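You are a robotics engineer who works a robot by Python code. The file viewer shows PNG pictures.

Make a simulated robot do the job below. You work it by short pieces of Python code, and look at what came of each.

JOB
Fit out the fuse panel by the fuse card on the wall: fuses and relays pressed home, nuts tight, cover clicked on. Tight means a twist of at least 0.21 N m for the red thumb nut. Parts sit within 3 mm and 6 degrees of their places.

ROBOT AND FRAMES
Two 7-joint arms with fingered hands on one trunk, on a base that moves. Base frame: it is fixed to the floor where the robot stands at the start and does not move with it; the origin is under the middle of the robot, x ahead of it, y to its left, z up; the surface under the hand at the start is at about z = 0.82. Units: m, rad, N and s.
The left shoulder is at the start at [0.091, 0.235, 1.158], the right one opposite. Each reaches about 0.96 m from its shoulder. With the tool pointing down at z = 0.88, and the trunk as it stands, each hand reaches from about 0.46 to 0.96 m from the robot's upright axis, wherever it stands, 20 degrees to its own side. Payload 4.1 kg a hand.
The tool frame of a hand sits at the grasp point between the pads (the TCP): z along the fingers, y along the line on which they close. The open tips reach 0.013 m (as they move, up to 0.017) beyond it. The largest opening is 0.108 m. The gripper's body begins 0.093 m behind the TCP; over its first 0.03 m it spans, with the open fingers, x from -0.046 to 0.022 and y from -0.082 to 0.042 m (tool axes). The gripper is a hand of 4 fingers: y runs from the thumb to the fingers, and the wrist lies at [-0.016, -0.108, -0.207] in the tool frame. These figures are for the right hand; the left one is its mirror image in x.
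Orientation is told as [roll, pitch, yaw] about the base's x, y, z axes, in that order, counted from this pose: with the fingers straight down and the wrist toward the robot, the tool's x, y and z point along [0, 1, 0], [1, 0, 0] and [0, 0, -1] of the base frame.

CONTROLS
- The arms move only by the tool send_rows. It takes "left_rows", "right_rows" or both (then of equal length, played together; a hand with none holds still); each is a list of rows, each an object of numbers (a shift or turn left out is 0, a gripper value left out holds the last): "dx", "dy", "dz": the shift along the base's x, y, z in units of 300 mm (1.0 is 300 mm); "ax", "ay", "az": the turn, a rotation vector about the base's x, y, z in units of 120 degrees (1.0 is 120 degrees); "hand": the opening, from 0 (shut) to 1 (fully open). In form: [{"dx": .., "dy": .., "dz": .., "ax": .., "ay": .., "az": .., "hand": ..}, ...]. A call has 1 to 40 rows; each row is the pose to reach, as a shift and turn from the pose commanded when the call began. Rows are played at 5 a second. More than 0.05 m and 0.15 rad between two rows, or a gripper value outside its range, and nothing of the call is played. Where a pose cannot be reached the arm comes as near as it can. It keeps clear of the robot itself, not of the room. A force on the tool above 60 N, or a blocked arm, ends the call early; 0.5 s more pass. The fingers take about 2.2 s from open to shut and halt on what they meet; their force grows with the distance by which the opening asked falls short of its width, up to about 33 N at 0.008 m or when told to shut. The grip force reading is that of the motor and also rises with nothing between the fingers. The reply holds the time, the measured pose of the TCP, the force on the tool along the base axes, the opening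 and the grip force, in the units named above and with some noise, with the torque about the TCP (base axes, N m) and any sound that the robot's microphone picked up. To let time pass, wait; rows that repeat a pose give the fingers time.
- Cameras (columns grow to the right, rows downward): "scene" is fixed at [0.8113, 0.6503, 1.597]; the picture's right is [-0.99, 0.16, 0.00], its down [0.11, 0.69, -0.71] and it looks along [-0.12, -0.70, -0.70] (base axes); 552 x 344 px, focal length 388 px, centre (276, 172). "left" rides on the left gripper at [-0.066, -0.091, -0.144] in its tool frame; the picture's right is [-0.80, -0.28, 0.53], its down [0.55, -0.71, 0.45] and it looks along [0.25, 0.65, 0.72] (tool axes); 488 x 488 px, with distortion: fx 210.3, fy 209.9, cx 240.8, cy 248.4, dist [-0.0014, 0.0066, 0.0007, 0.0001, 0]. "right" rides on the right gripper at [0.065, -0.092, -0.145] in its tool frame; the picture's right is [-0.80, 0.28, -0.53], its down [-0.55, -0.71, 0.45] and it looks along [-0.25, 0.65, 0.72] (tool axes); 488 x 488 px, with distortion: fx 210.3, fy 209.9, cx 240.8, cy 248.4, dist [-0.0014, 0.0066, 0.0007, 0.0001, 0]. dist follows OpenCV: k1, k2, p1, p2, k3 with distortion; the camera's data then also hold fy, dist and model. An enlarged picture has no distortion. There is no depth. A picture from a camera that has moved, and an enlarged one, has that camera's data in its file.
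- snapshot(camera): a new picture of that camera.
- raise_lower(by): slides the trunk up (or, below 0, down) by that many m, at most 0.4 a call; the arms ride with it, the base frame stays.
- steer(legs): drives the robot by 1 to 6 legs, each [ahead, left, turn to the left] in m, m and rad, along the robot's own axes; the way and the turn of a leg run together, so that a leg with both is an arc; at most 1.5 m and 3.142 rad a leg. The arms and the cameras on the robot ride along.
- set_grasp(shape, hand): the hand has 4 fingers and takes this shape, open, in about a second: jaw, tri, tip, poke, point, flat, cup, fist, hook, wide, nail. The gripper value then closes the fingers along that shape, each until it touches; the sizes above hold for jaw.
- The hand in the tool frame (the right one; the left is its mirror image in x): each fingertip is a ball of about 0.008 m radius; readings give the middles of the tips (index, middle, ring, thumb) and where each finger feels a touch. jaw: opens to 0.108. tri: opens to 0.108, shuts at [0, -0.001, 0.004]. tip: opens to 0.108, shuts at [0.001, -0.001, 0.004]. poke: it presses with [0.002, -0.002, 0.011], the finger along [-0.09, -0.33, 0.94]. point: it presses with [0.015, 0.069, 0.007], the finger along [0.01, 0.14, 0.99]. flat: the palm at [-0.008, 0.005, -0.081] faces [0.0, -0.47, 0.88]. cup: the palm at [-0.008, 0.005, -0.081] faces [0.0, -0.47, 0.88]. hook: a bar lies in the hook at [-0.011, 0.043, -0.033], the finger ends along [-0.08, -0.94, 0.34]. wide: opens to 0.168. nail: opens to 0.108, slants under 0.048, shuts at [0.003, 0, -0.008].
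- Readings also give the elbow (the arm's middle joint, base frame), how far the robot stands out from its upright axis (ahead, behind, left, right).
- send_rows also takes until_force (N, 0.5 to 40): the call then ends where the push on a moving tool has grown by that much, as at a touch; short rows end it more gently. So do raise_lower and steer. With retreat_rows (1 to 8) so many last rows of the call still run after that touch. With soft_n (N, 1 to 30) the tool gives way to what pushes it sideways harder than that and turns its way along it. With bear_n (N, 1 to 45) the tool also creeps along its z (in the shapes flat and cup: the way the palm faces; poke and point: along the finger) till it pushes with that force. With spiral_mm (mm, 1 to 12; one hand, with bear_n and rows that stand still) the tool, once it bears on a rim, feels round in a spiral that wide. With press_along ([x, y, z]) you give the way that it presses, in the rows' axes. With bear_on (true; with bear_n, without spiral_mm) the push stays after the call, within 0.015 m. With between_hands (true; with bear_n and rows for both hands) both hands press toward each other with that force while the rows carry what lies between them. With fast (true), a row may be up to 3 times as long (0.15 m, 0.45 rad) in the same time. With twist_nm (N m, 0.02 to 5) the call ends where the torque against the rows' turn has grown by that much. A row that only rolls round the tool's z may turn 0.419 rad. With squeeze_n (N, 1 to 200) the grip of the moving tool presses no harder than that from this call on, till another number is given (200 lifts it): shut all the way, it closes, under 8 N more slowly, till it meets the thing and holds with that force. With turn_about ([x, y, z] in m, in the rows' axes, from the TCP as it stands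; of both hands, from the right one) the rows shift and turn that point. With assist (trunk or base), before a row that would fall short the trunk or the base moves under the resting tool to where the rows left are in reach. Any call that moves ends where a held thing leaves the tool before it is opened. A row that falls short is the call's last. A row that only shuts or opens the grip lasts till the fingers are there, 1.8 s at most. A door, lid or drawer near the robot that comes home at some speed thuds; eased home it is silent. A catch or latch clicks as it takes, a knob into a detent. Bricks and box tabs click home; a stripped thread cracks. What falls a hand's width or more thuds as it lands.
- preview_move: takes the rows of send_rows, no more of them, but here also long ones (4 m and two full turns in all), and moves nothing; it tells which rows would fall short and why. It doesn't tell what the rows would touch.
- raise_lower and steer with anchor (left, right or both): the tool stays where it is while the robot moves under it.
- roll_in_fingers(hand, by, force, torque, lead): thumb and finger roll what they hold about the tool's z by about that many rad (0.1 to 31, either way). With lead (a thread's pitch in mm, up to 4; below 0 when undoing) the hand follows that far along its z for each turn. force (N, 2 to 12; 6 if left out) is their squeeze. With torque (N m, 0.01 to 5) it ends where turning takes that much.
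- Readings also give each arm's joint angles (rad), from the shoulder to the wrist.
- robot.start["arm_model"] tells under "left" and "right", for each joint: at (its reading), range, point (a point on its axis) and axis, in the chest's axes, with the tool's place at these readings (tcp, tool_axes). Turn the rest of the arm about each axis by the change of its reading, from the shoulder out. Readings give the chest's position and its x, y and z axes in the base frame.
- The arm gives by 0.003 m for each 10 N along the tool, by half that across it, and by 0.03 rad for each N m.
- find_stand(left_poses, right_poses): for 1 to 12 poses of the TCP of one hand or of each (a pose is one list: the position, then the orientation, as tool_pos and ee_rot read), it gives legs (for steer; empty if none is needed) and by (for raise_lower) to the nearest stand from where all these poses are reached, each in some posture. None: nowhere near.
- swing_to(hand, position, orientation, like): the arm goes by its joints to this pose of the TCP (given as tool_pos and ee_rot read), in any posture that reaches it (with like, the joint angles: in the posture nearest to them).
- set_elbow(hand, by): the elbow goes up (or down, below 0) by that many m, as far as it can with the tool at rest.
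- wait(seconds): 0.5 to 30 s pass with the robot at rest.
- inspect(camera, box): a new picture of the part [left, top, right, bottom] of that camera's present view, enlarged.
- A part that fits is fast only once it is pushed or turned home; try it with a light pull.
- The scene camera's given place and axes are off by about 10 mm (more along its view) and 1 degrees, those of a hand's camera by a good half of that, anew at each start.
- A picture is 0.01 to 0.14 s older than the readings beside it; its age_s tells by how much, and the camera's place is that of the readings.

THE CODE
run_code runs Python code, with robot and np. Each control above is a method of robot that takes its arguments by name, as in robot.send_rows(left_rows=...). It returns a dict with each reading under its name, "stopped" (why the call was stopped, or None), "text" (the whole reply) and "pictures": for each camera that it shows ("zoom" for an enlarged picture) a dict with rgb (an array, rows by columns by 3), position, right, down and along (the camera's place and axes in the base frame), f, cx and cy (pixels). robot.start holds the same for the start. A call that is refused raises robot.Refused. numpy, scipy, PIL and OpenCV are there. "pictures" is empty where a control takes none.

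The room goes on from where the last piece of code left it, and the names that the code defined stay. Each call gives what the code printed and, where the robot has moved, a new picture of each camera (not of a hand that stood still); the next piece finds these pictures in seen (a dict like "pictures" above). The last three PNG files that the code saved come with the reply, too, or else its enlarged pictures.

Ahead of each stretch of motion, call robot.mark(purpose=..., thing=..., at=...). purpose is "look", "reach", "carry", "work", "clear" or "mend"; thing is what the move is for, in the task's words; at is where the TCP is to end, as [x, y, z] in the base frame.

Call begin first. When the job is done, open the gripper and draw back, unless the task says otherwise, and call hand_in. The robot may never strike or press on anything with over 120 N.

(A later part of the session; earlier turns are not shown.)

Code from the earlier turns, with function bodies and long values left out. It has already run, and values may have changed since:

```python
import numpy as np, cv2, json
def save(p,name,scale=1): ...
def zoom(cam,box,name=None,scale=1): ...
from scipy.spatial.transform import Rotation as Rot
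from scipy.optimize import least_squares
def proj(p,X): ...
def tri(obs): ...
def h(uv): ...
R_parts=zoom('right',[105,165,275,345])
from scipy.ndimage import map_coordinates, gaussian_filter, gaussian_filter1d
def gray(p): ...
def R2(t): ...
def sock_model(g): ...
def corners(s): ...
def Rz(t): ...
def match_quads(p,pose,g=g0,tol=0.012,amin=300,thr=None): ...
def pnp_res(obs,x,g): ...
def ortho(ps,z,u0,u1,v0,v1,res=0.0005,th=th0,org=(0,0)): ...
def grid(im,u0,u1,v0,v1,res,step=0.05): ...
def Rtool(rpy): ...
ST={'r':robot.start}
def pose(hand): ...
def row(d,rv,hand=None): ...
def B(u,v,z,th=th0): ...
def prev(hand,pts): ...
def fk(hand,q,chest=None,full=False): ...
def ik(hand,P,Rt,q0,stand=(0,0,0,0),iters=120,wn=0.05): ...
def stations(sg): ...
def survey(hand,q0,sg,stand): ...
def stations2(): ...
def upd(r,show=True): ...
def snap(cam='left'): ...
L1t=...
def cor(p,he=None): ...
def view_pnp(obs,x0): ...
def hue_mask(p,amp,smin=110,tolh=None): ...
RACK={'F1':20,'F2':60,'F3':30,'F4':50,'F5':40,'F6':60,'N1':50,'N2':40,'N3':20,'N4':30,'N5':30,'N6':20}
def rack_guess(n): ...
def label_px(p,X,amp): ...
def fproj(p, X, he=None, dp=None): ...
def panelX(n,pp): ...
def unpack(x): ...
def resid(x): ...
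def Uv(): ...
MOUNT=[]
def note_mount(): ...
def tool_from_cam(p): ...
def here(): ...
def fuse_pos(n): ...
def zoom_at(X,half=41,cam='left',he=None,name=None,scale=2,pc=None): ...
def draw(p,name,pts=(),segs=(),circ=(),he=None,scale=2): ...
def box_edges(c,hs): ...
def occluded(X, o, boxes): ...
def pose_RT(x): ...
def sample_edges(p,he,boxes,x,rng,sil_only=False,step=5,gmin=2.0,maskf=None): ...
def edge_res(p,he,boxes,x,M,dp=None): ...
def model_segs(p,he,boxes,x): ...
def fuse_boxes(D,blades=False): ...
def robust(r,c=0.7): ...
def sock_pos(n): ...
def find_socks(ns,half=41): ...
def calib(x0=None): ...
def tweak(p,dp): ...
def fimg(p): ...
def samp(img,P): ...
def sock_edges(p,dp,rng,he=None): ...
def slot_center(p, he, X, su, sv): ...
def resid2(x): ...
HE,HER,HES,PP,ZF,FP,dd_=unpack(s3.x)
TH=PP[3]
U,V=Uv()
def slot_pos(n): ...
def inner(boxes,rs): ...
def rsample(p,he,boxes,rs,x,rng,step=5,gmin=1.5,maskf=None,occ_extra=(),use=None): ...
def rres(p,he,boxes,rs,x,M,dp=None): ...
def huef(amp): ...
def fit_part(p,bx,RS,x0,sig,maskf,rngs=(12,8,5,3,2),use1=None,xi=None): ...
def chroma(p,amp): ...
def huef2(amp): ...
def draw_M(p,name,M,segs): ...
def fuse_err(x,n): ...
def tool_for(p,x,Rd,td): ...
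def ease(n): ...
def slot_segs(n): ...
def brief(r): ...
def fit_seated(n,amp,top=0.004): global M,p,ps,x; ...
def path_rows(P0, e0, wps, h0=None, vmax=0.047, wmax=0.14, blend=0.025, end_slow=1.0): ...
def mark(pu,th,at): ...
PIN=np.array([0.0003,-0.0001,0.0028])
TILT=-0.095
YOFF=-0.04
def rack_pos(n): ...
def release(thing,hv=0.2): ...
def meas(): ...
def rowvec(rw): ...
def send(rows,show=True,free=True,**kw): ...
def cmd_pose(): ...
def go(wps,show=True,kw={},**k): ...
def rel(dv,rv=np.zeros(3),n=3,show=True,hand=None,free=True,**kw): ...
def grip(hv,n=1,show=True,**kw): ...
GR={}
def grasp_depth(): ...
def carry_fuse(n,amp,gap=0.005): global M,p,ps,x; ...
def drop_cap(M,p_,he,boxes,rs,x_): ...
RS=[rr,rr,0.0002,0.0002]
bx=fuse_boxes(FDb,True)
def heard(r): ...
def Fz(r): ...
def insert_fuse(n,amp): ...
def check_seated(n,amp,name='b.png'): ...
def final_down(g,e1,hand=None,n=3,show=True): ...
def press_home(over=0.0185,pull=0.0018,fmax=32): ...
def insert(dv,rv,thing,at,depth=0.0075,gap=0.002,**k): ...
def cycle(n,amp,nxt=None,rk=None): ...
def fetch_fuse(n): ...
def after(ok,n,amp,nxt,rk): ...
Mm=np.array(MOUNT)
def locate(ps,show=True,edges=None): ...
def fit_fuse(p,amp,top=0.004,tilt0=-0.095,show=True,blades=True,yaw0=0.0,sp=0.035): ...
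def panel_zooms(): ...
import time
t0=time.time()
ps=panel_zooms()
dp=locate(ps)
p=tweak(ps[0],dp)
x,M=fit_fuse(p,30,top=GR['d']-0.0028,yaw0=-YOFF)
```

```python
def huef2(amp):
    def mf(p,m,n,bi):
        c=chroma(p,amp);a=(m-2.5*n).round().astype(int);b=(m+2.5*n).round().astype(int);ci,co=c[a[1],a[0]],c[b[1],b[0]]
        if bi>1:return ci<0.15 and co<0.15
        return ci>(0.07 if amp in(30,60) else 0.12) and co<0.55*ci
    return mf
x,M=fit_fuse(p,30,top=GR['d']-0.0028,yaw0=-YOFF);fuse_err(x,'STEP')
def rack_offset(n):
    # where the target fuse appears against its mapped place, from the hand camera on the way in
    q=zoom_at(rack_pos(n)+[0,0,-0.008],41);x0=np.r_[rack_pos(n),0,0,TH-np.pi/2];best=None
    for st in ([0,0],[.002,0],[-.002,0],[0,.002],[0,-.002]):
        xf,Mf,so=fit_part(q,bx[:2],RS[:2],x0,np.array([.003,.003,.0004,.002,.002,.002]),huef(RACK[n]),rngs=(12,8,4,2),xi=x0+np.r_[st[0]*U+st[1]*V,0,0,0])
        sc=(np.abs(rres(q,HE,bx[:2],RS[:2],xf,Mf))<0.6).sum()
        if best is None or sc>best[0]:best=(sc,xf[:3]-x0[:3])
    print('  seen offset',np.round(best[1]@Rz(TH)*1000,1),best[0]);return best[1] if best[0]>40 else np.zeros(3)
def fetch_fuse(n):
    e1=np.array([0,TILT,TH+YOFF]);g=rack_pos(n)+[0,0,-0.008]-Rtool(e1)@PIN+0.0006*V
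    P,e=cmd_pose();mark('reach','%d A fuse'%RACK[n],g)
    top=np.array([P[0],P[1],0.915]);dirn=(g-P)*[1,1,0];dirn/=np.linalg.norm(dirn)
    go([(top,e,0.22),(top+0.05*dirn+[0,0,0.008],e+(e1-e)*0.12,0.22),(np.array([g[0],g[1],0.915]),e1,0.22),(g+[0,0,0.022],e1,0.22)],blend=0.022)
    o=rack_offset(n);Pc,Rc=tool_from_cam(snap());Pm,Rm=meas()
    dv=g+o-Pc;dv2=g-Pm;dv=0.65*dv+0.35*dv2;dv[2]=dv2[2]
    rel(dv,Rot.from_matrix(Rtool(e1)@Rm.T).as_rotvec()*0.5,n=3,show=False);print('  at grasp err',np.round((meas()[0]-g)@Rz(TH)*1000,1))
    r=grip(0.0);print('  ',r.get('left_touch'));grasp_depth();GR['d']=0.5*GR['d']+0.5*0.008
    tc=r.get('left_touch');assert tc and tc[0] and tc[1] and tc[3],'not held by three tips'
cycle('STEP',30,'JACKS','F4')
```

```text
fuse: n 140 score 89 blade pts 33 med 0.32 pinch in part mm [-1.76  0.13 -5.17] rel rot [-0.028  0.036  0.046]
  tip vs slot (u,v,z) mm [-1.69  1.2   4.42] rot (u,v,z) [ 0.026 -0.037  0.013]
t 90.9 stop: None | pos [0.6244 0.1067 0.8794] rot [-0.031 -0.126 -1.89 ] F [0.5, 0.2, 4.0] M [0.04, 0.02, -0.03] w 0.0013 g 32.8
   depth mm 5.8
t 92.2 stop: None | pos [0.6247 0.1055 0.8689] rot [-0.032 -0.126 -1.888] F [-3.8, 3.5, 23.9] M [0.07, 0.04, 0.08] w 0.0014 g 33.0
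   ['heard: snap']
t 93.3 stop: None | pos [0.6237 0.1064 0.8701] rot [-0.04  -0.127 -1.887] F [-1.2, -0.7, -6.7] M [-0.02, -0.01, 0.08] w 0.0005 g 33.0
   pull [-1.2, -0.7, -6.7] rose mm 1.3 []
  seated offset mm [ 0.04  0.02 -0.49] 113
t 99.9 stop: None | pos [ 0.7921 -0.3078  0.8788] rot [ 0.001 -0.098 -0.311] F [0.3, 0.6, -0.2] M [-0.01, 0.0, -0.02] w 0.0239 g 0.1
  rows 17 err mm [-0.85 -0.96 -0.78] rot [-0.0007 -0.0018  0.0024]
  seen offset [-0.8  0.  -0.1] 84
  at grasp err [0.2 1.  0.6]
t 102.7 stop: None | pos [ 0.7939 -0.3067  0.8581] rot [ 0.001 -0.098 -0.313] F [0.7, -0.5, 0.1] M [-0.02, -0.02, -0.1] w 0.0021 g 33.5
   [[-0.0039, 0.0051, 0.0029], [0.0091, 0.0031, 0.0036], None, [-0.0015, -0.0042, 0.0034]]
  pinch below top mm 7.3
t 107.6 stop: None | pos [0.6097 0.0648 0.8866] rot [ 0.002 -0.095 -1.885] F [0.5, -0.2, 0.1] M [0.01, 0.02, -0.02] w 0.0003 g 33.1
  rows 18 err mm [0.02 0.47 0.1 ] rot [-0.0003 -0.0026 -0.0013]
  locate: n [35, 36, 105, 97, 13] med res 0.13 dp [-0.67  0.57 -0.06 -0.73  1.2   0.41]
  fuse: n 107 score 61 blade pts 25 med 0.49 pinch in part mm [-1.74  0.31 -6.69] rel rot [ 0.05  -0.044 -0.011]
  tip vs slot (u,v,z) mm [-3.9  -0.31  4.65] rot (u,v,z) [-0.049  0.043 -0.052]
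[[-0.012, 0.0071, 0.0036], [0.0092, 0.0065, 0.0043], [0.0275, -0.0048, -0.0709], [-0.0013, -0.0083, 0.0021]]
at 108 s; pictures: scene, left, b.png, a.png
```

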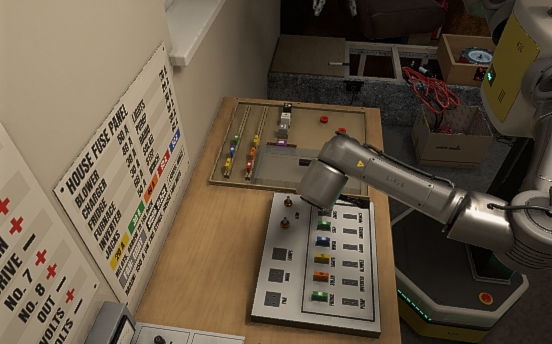

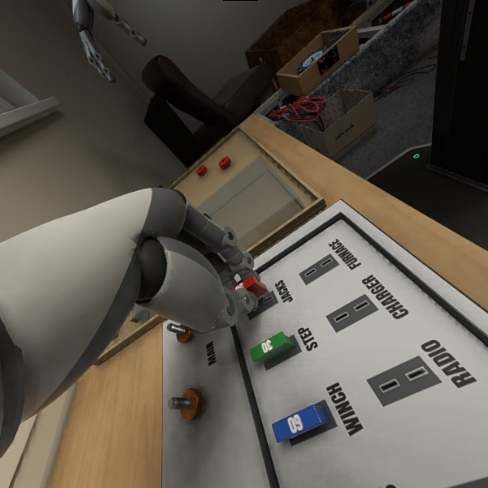

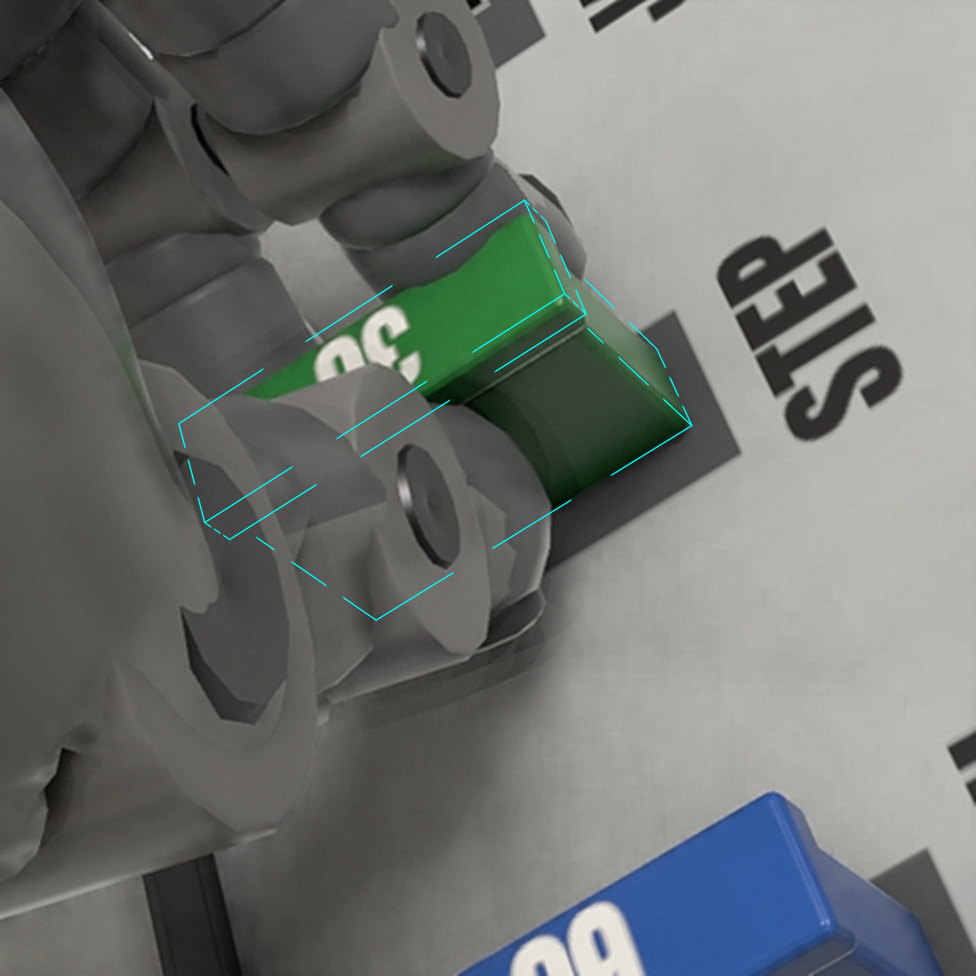

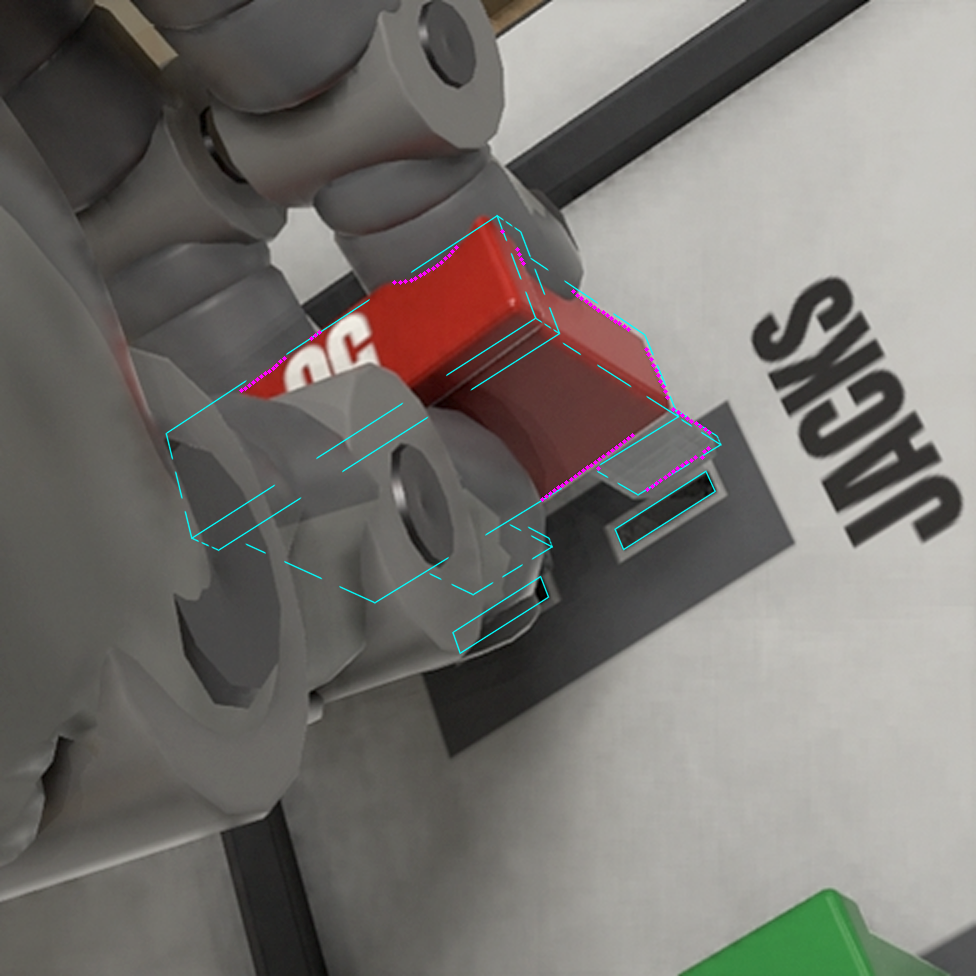

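```python
def isample(p,he,boxes,rs,x,rng,amp,step=3,use=(0,1),gmin=1.5):
    R,t=pose_RT(x);o=R.T@(cor(p,he)['position']-t);out=[];img=fimg(p);H,W=img.shape[:2];ch=chroma(p,amp) if amp else None
    for bi,(c,hs) in enumerate(inner(boxes,rs)):
        if bi not in use:continue
        for ei,(a,b,n1,n2) in enumerate(box_edges(c,hs)):
            if not((n1@(o-a)>0) and (n2@(o-a)>0)):continue
            uv=fproj(p,np.array([a,b])@R.T+t,he);L=np.linalg.norm(uv[1]-uv[0])
            if L<14:continue
            ts=np.linspace(0.1,0.9,max(2,int(L/step)));m3=(n1+n2)/np.sqrt(2);Xo=a+ts[:,None]*(b-a)+rs[bi]*m3
            ok=~occluded(Xo+0.0005*m3,o,[bb for j,bb in enumerate(boxes) if j!=bi])
            tt=(uv[1]-uv[0])/L;n=np.array([tt[1],-tt[0]]);Up=fproj(p,Xo@R.T+t,he);ds=np.arange(-rng-2,rng+2.01,0.5)
            ok&=(Up[:,0]>rng+9)&(Up[:,1]>rng+9)&(Up[:,0]<W-rng-10)&(Up[:,1]<H-rng-10)
            Pp=Up[:,None,:]+ds[None,:,None]*n;v=np.mean([samp(img,Pp+j*tt) for j in(-1.5,0,1.5)],0)
            g=np.linalg.norm(gaussian_filter1d(v,3,axis=1,order=1,mode='nearest'),axis=2)*2
            for i in np.nonzero(ok)[0]:
                pk=[k for k in range(3,len(ds)-3) if g[i,k]>=gmin and g[i,k]>=g[i,k-1] and g[i,k]>g[i,k+1]]
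                pk.sort(key=lambda k:-g[i,k]*np.exp(-0.5*(ds[k]/(rng*0.8))**2))
                for kk in pk[:1]:
                    m=Up[i]+ds[kk]*n;a_=(m-4*n).round().astype(int);b_=(m+4*n).round().astype(int)
                    if ch is None or min(ch[a_[1],a_[0]],ch[b_[1],b_[0]])>0.1:out.append((bi,ei,ts[i],*n,*m,1,*m3))
    return np.array(out).reshape(-1,11)
def fit_fuse(p,amp,top=0.004,tilt0=-0.095,show=True,blades=True,yaw0=0.0,sp=0.04):
    Pt,Rt=tool_from_cam(p)
    Rn=Rt@np.array([[-1,0,0],[0,1,0],[0,0,-1.]]).T@Rot.from_rotvec([tilt0,0,0]).as_matrix()
    yaw=np.arctan2(Rn[1,0],Rn[0,0]);rv=Rot.from_matrix(Rz(-yaw)@Rn).as_rotvec()
    c=Pt+Rt@PIN;x0=np.r_[c+Rn@[0,0,top+0.0028],rv[:2],yaw+yaw0];best=None
    def pri(y):
        R,t=pose_RT(y);l=R.T@(c-t)
        return np.r_[l[0]/0.003,l[1]/0.0004,(l[2]+top+0.0028)/0.0009,(y[3:6]-x0[3:6])/[0.06,sp,0.06]]
    def run(x,rngs):
        for i,rng in enumerate(rngs):
            M=drop_cap(rsample(p,HE,bx,RS,x,rng,maskf=huef2(amp),step=3,use=(0,1,3) if (rng<9 and blades) else (0,1)),p,HE,bx,RS,x)
            M=np.vstack([M,isample(p,HE,bx,RS,x,max(rng,4),amp)]);w=np.where(M[:,7]>0,0.4,1.0)
            so=least_squares(lambda y:np.r_[robust(rres(p,HE,bx,RS,y,M)*w,max(0.6,rng/3))*0.6,pri(y)],x,x_scale=0.001,max_nfev=15);x=so.x
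        rs_=rres(p,HE,bx,RS,x,M)*w;return np.exp(-0.5*(rs_/0.6)**2).sum()-0.5*np.sum(pri(x)**2),x,M,rs_
    c_=[run(x0+np.r_[Rn[:,0]*sx,0,st,0],(12,8,5,3,2)) for sx in(0,0.002,-0.002) for st in(0.04,-0.04)]
    best=max(c_,key=lambda a:a[0]);rg=np.random.default_rng(0)
    for k in range(5):
        R,t=pose_RT(best[1]);dr=rg.normal(size=3)*0.03;xi=best[1]+np.r_[R@np.cross([0,0,-0.02],dr),dr]
        a=run(xi,(6,4,2))
        if a[0]>best[0]:best=a
    sc,x,M,rs_=best;R,t=pose_RT(x);GR['sc']=sc
    if show:print('  fuse: n',len(M),'score %.0f'%sc,'blade pts',int((M[:,0]>1).sum()),'med %.2f'%np.median(np.abs(rs_)),'pinch in part mm',np.round(R.T@(c-t)*1000,2),'rel rot',np.round(Rot.from_matrix(Rn.T@R).as_rotvec(),3))
    return x,M
x,M=fit_fuse(p,50,top=GR['d']-0.0028,yaw0=-YOFF);fuse_err(x,'JACKS')
draw_M(p,'a.png',M,model_segs(p,HE,bx,x)+slot_segs('JACKS'));save(p,'b.png',2)
```

```text
fuse: n 171 score 108 blade pts 36 med 0.49 pinch in part mm [-1.65  0.34 -6.93] rel rot [-0.014 -0.058  0.049]
  tip vs slot (u,v,z) mm [-4.15  1.36  4.92] rot (u,v,z) [0.015 0.056 0.009]
at 108 s; pictures: a.png, b.png
```

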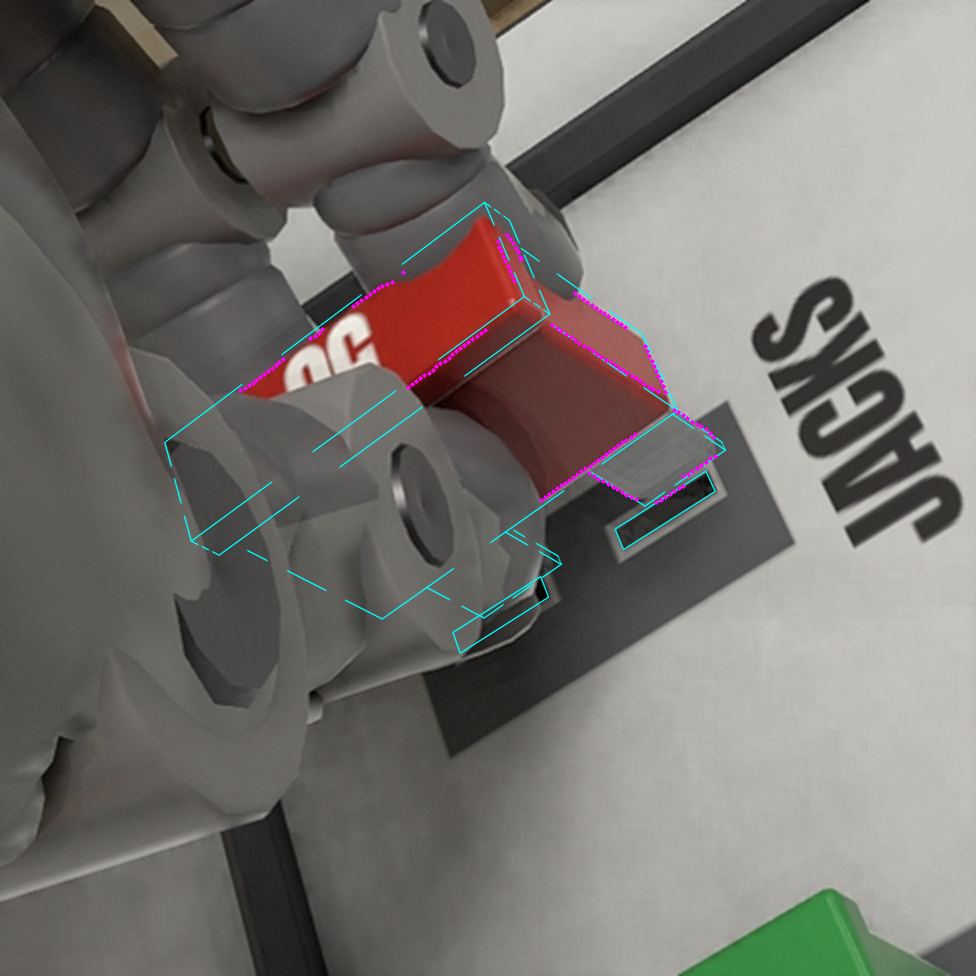

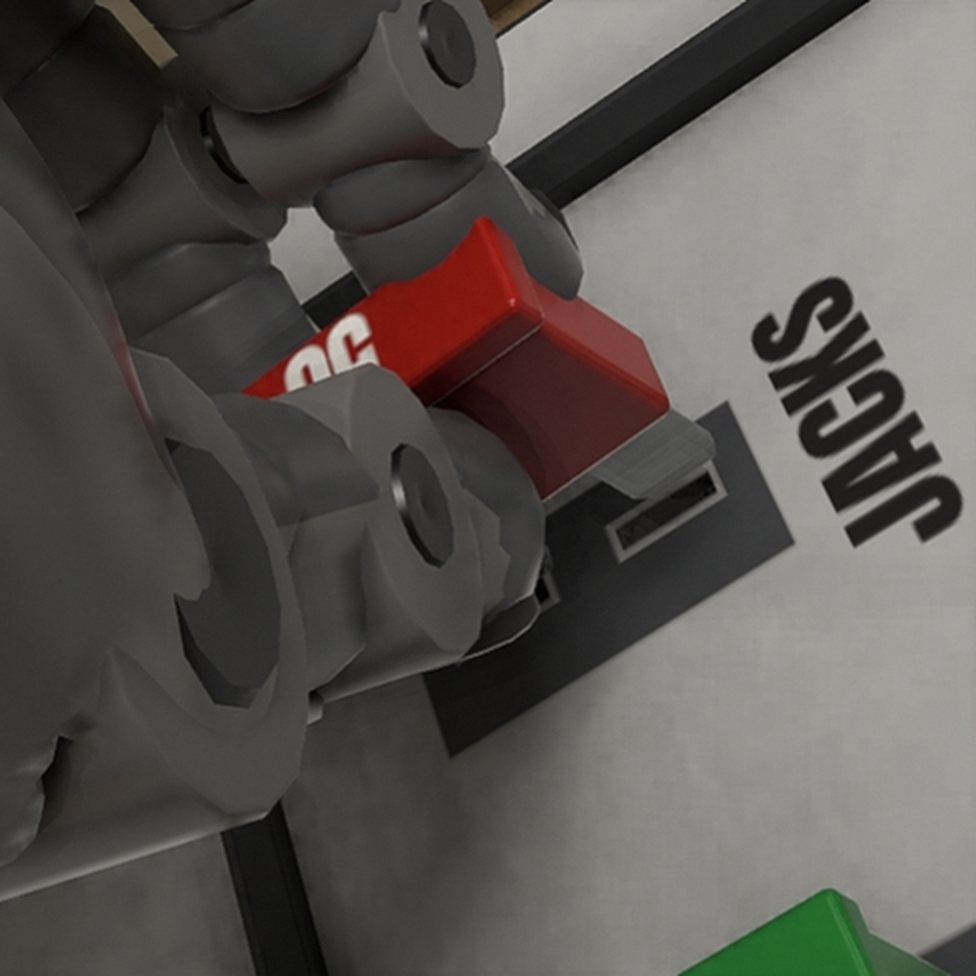

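```python
x[:3]-=0.0002*V
cycle('JACKS',50,'PUMP','N3')
```

```text
t 109.1 stop: None | pos [0.6123 0.0617 0.8765] rot [ 0.058 -0.107 -1.9  ] F [-1.8, 0.9, 3.7] M [0.04, 0.04, 0.16] w 0.0 g 32.4
   depth mm 5.2
t 110.4 stop: None | pos [0.6099 0.062  0.8669] rot [ 0.064 -0.105 -1.904] F [-3.7, 3.8, 24.1] M [0.07, -0.06, -0.14] w 0.0028 g 33.6
   ['heard: snap']
t 111.5 stop: None | pos [0.6116 0.0624 0.8676] rot [ 0.056 -0.109 -1.895] F [-1.1, 0.5, -5.4] M [0.01, -0.03, 0.2] w 0.0003 g 33.3
   pull [-1.1, 0.5, -5.4] rose mm 1.1 []
  seated offset mm [ 0.13  0.01 -0.3 ] 99
t 118.8 stop: None | pos [ 0.7494 -0.2373  0.8808] rot [-0.001 -0.1   -0.32 ] F [0.2, 0.1, 0.6] M [-0.01, 0.0, 0.02] w 0.0237 g 0.0
  rows 17 err mm [-1.09 -0.07  1.2 ] rot [-0.0012 -0.0046 -0.0069]
  seen offset [-1.2  1.  -0.2] 105
  at grasp err [-0.  -0.4  0.7]
t 121.5 stop: None | pos [ 0.7487 -0.237   0.8579] rot [ 0.001 -0.099 -0.309] F [0.5, 0.2, -0.7] M [0.02, -0.01, 0.01] w 0.0022 g 33.0
   [[-0.0084, 0.0039, 0.0037], [0.0089, 0.0032, 0.0046], None, [-0.0011, -0.0044, 0.0025]]
  pinch below top mm 7.4
t 126.6 stop: None | pos [0.6104 0.302  0.8866] rot [-0.003 -0.092 -1.885] F [1.1, 0.7, -0.3] M [-0.01, 0.0, 0.01] w 0.0023 g 33.2
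  rows 19 err mm [ 1.13 -0.11  0.03] rot [ 0.0036  0.0018 -0.0009]
  locate: n [54, 27, 0, 0, 23] med res 0.06 dp [-1.16 -0.34 -0.05  0.39  1.85  0.4 ]
  fuse: n 202 score 142 blade pts 35 med 0.35 pinch in part mm [-0.19  0.04 -7.98] rel rot [-0.023  0.028  0.103]
  tip vs slot (u,v,z) mm [0.49 0.67 5.45] rot (u,v,z) [ 0.026 -0.024  0.063]
[[-0.0072, 0.0089, 0.0045], [0.0102, 0.0068, 0.0038], [0.0271, -0.0038, -0.0712], [-0.0012, -0.0077, 0.0012]]
at 127 s; pictures: scene, left, b.png, a.png
```

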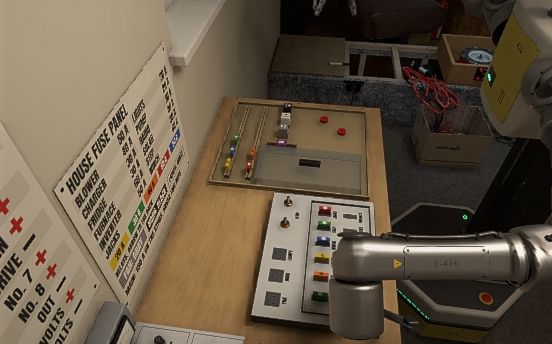

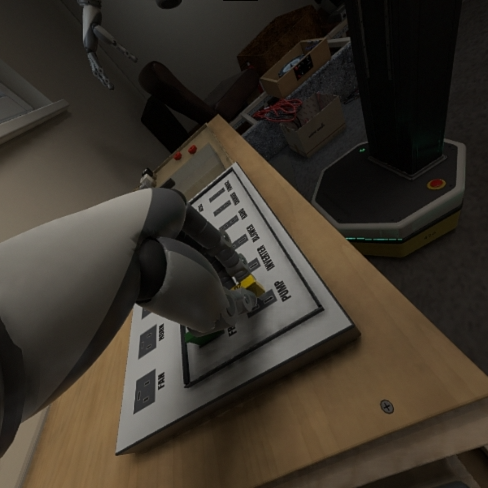

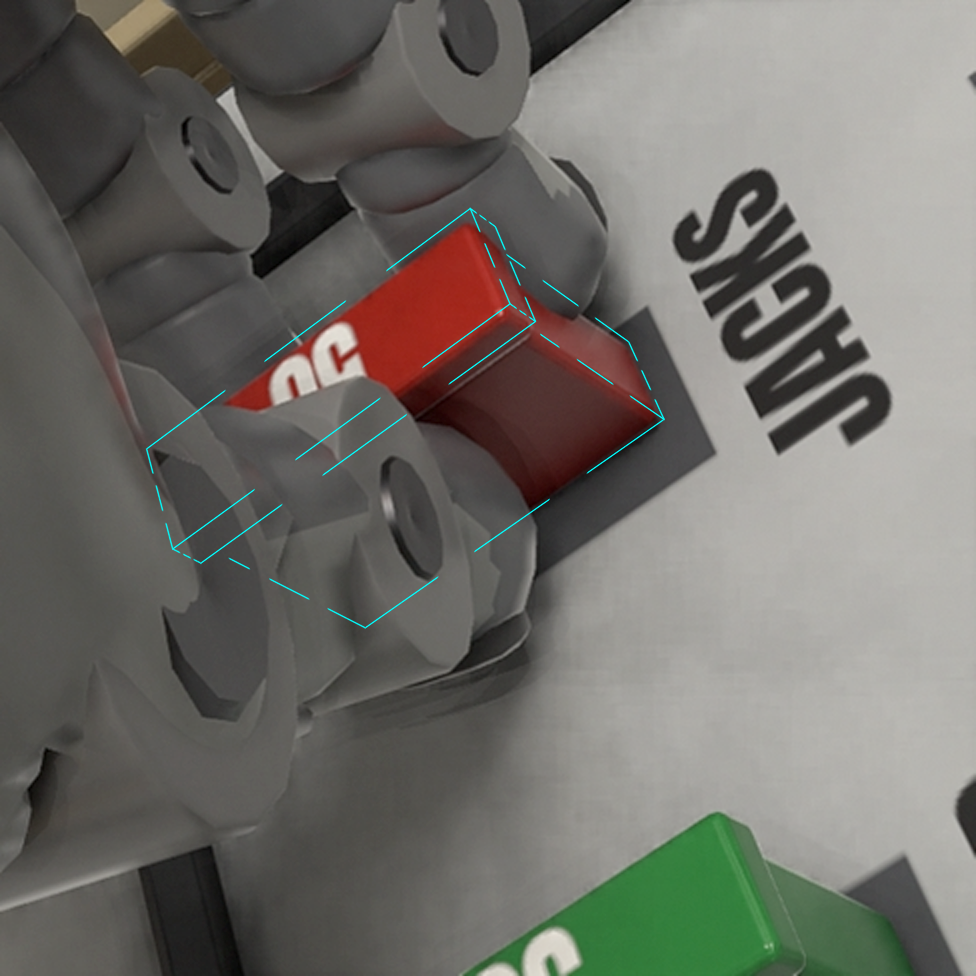

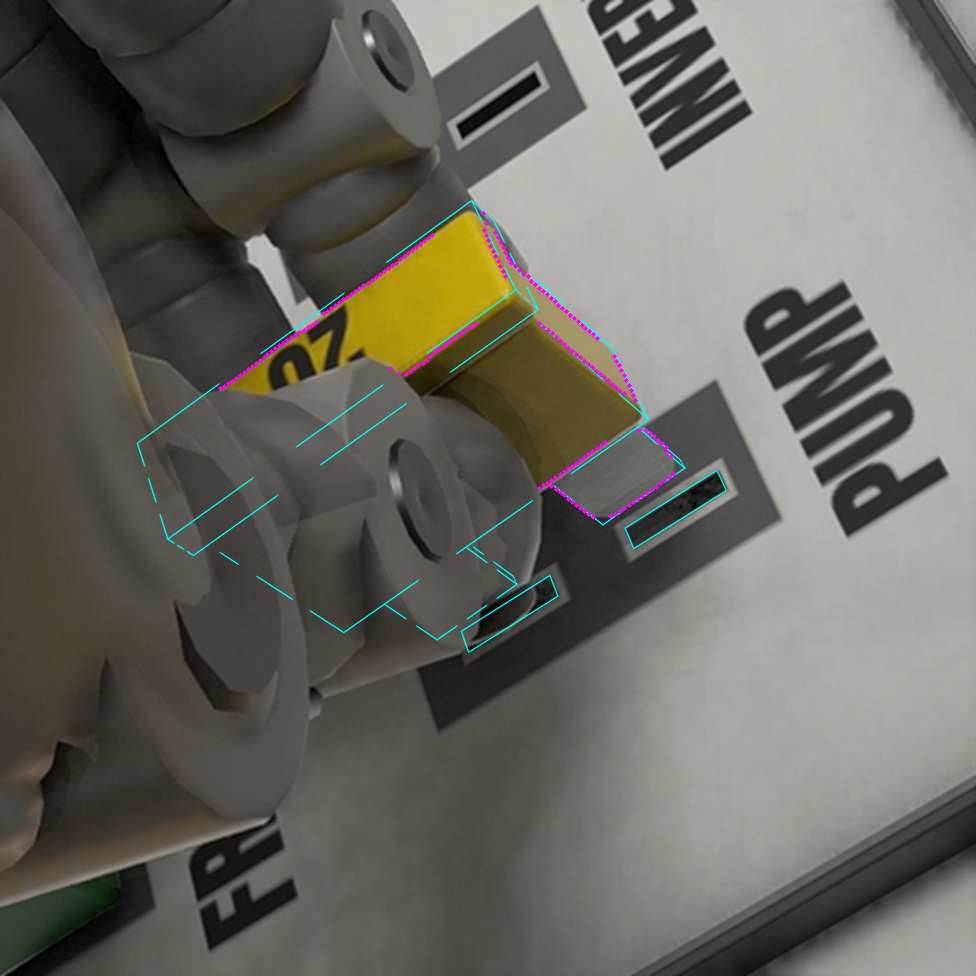

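```python
def panel_zooms():
    pc=snap();Pt,Rt=tool_from_cam(pc)
    return [zoom_at(Pt+[0,0,-0.018],41,pc=pc),zoom('left',[190,160,290,260]),zoom('left',[110,310,230,430]),zoom('left',[120,380,228,488]),zoom('left',[215,300,345,430])]
cycle('PUMP',20,'INVERTER','F2')
```

```text
t 128.1 stop: None | pos [0.6106 0.3022 0.8756] rot [-0.02  -0.122 -1.945] F [-0.6, -0.8, 2.7] M [-0.01, 0.02, 0.03] w 0.0026 g 33.0
   depth mm 6.3
t 129.4 stop: None | pos [0.6097 0.3014 0.8661] rot [-0.014 -0.119 -1.942] F [-0.1, 2.3, 26.8] M [0.01, -0.03, 0.02] w 0.0037 g 33.6
   ['heard: snap']
t 130.5 stop: None | pos [0.6104 0.3019 0.8676] rot [-0.023 -0.126 -1.944] F [-2.2, -1.7, -5.3] M [-0.04, 0.0, 0.06] w 0.0033 g 33.0
   pull [-2.2, -1.7, -5.3] rose mm 1.6 []
  seated offset mm [-0.14  0.09 -0.23] 119
t 137.7 stop: None | pos [ 0.823  -0.1999  0.8764] rot [-0.003 -0.092 -0.31 ] F [-0.5, 0.4, -0.1] M [0.01, 0.03, -0.03] w 0.0239 g 0.0
  rows 18 err mm [ 0.28 -0.88 -2.59] rot [-0.002   0.0043  0.0026]
  seen offset [-0.2  0.9 -0.2] 65
  at grasp err [-1.5  0.7  1.1]
t 140.4 stop: None | pos [ 0.8245 -0.198   0.8579] rot [-0.004 -0.092 -0.309] F [2.8, -0.8, -0.5] M [-0.03, -0.05, 0.05] w 0.0029 g 32.7
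   [[-0.0117, 0.0044, 0.0035], [0.0094, 0.0034, 0.0039], None, [-0.0013, -0.0042, 0.0023]]
  pinch below top mm 7.1
t 145.2 stop: None | pos [0.5979 0.2577 0.8879] rot [ 0.002 -0.098 -1.888] F [0.0, 0.0, -0.1] M [0.02, -0.01, 0.0] w 0.0037 g 32.8
  rows 18 err mm [ 1.04 -0.28  0.73] rot [-0.0035 -0.0008 -0.0049]
  locate: n [64, 89, 120, 87, 38] med res 0.07 dp [-1.39  0.38  0.53  0.4   0.51  0.69]
  fuse: n 192 score 134 blade pts 34 med 0.43 pinch in part mm [-1.31  0.14 -7.42] rel rot [-0.012  0.051  0.129]
  tip vs slot (u,v,z) mm [-0.09  0.61  5.88] rot (u,v,z) [ 0.008 -0.052  0.084]
[[-0.0083, 0.0082, 0.0036], [0.0099, 0.0072, 0.004], [0.0271, -0.0045, -0.0707], [-0.0014, -0.0095, 0.0019]]
at 145 s; pictures: scene, left, b.png, a.png
```

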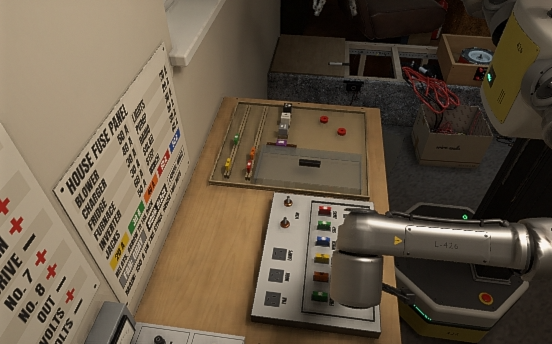

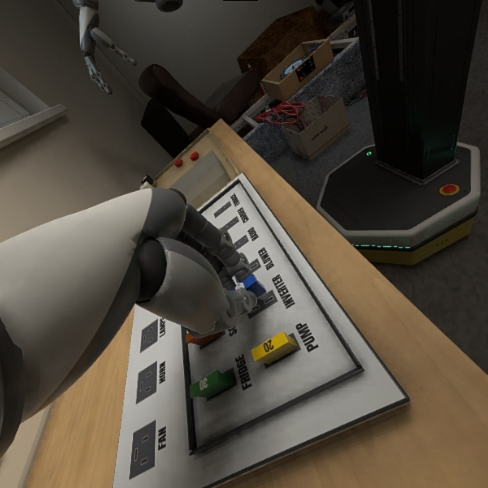

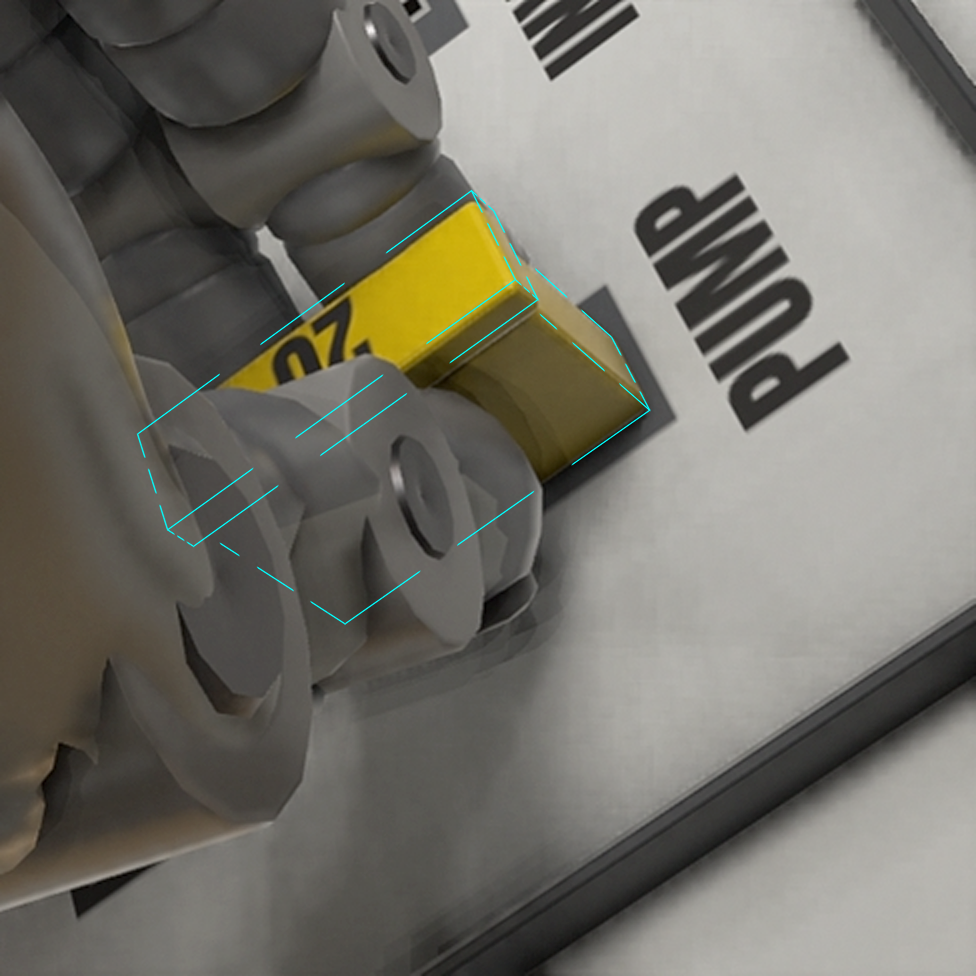

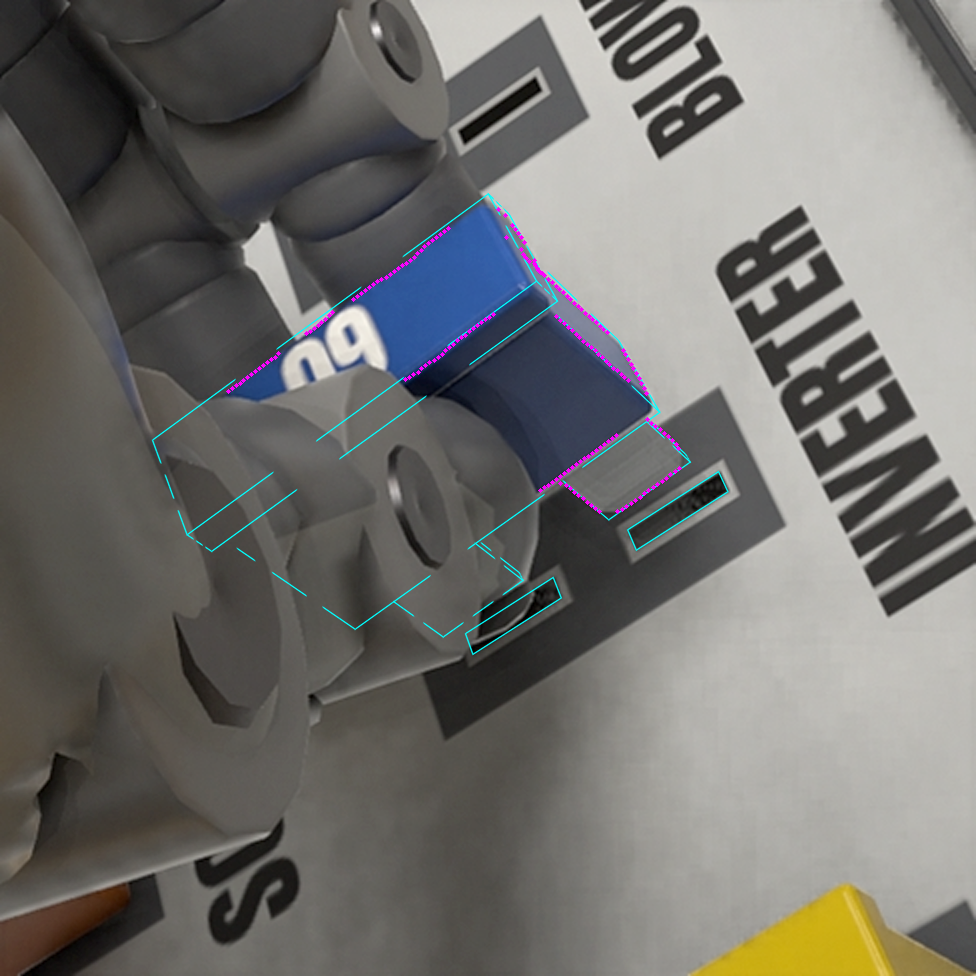

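```python
cycle('INVERTER',60)
C1=zoom_at(B(0.755,0.07,0.85),29,'scene',name='a.png');C2=zoom_at(B(0.47,0.07,0.85),29,'scene',name='b.png');save(L1t[6],'c.png',2)
```

```text
t 146.7 stop: None | pos [0.5992 0.2568 0.8745] rot [-0.049 -0.114 -1.968] F [-0.4, -1.1, 3.4] M [0.01, 0.0, 0.0] w 0.0039 g 33.4
   depth mm 7.6
t 148.0 stop: None | pos [0.5984 0.2575 0.8673] rot [-0.043 -0.108 -1.967] F [-0.7, 3.1, 24.6] M [-0.02, 0.04, -0.09] w 0.0049 g 33.2
   ['heard: snap']
t 149.1 stop: None | pos [0.5985 0.2567 0.8687] rot [-0.05  -0.113 -1.967] F [0.5, -1.0, -5.7] M [-0.05, -0.03, 0.0] w 0.0038 g 32.8
   pull [0.5, -1.0, -5.7] rose mm 1.8 []
  seated offset mm [-0.15 -0.04 -0.2 ] 113
at 149 s; pictures: scene, left, a.png, b.png, c.png
```

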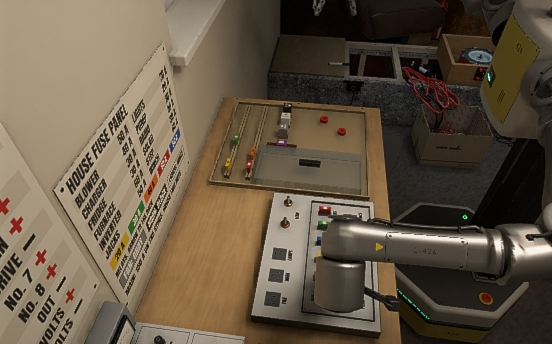

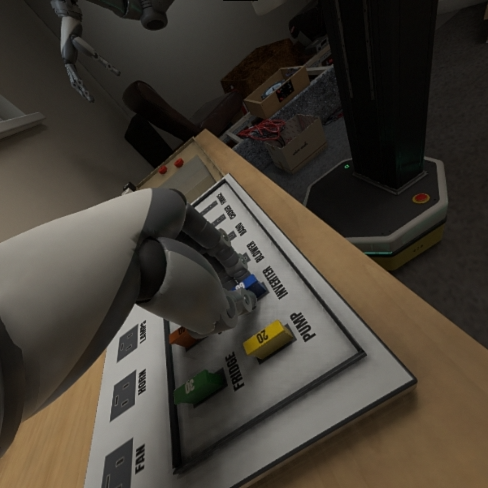

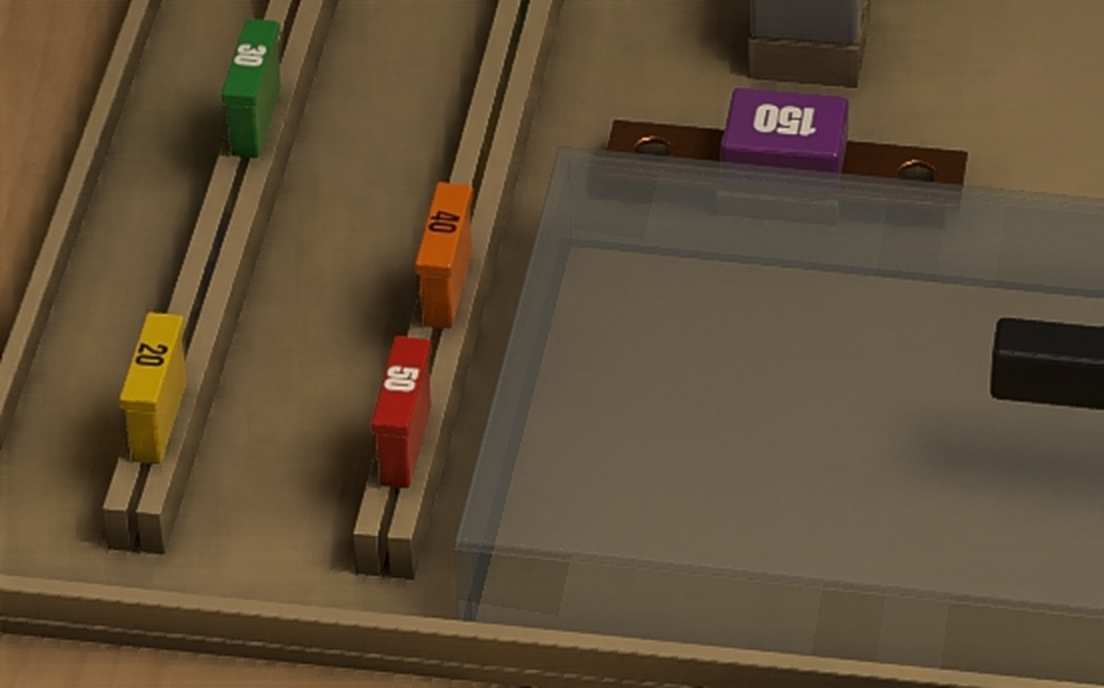

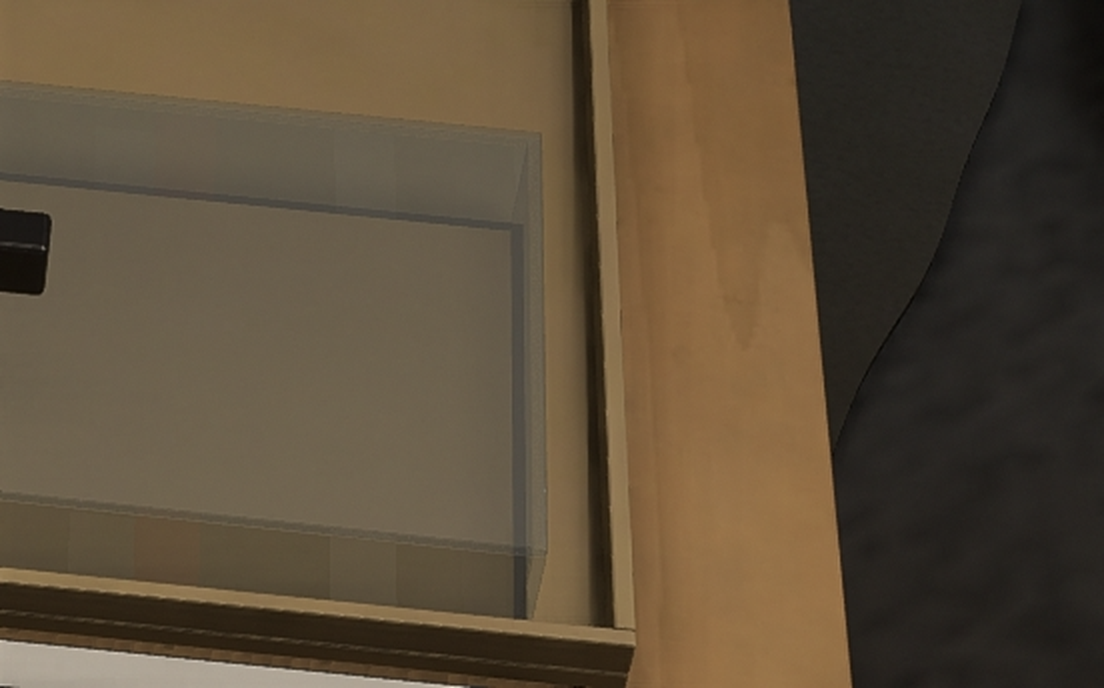

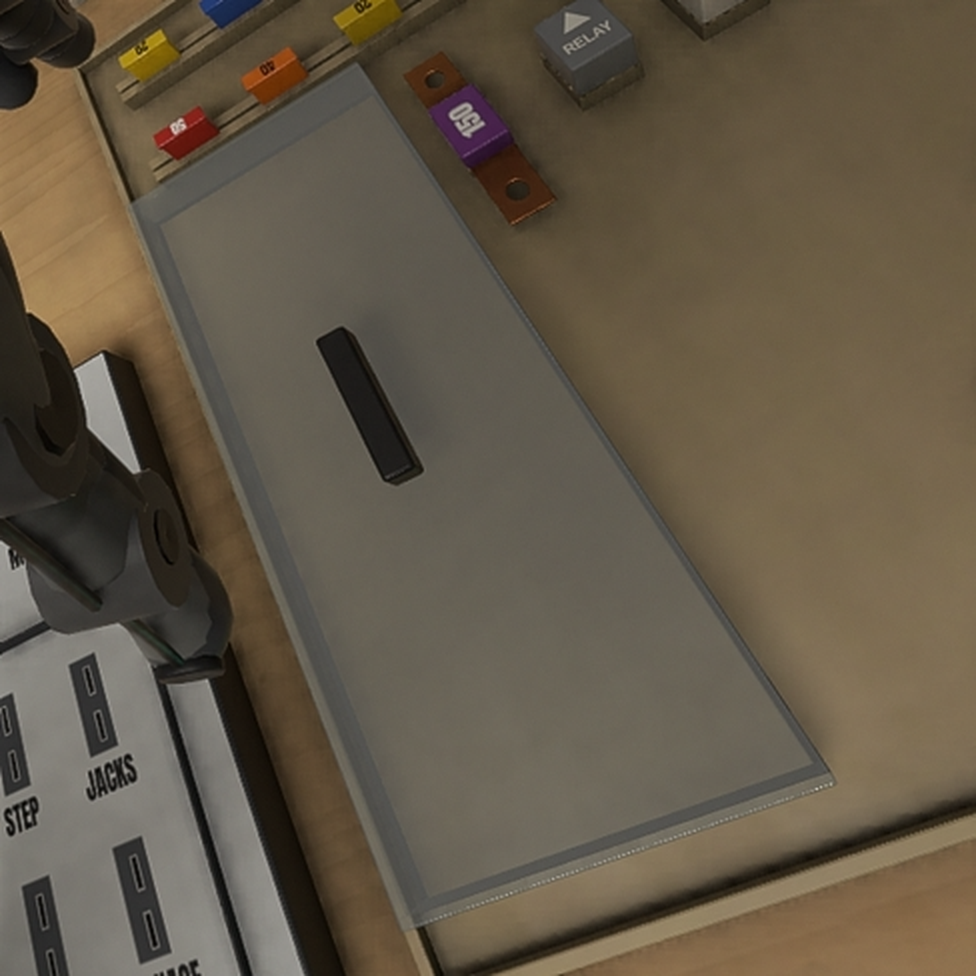

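```python
def TT(obs):
    X,e=tri([(cor(p_,he),h(uv)) for p_,he,uv in obs]);return X,max(e)
def show(n,obs):
    X,e=TT(obs);print(n,np.round(X@Rz(TH)*1000,1),'miss %.1f'%(e*1000));return X
Lc=L1t[6]
cBR=show('cover back right',[(C1,HES,[559,146]),(Lc,HE,[358,63]),(R_parts,HER,[337,377])])
cBL=show('cover back left',[(C1,HES,[456,545]),(Lc,HE,[130,205]),(R_parts,HER,[56,88])])
cFR=show('cover front right',[(C2,HES,[541,133]),(Lc,HE,[835,783])])
cFL=show('cover front left',[(C2,HES,[547,552]),(Lc,HE,[404,931])])
show('handle back L',[(C1,HES,[993,351]),(Lc,HE,[317,341])]);show('handle back R',[(C1,HES,[1000,319]),(Lc,HE,[343,327])])
show('handle front R',[(C2,HES,[51,213]),(Lc,HE,[412,468])]);show('handle front L',[(C2,HES,[49,249]),(Lc,HE,[383,480])])
show('main top',[(C1,HES,[784,120]),(Lc,HE,[466,121]),(R_parts,HER,[264,518])])
show('hole back',[(C1,HES,[651,146]),(Lc,HE,[434,79]),(R_parts,HER,[333,482])])
show('hole front',[(C1,HES,[916,171]),(Lc,HE,[517,190]),(R_parts,HER,[175,598])])
print('N1',rack_pos('N1')@Rz(TH),'N2',rack_pos('N2')@Rz(TH),'panel',PP[:3]@Rz(TH))
```

```text
cover back right [764.8  -9.2 856.3] miss 0.3
cover back left [766.9 130.  855.5] miss 1.0
cover front right [474.   -5.7 856.5] miss 0.6
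cover front left [475.2 132.8 854.8] miss 0.4
handle back L [649.6  67.8 872.4] miss 0.1
handle back R [649.3  55.6 871.6] miss 0.2
handle front R [590.7  56.9 873.2] miss 0.3
handle front L [591.   68.9 873.1] miss 0.8
main top [711.2 -33.6 850.5] miss 0.2
hole back [745.6 -34.6 837. ] miss 0.5
hole front [677.6 -34.5 836.8] miss 0.3
N1 [0.787  0.0855 0.8627] N2 [0.787  0.0295 0.8627] panel [0.5384 0.3408 0.8521]
at 149 s; pictures: none, as the robot has not moved
```

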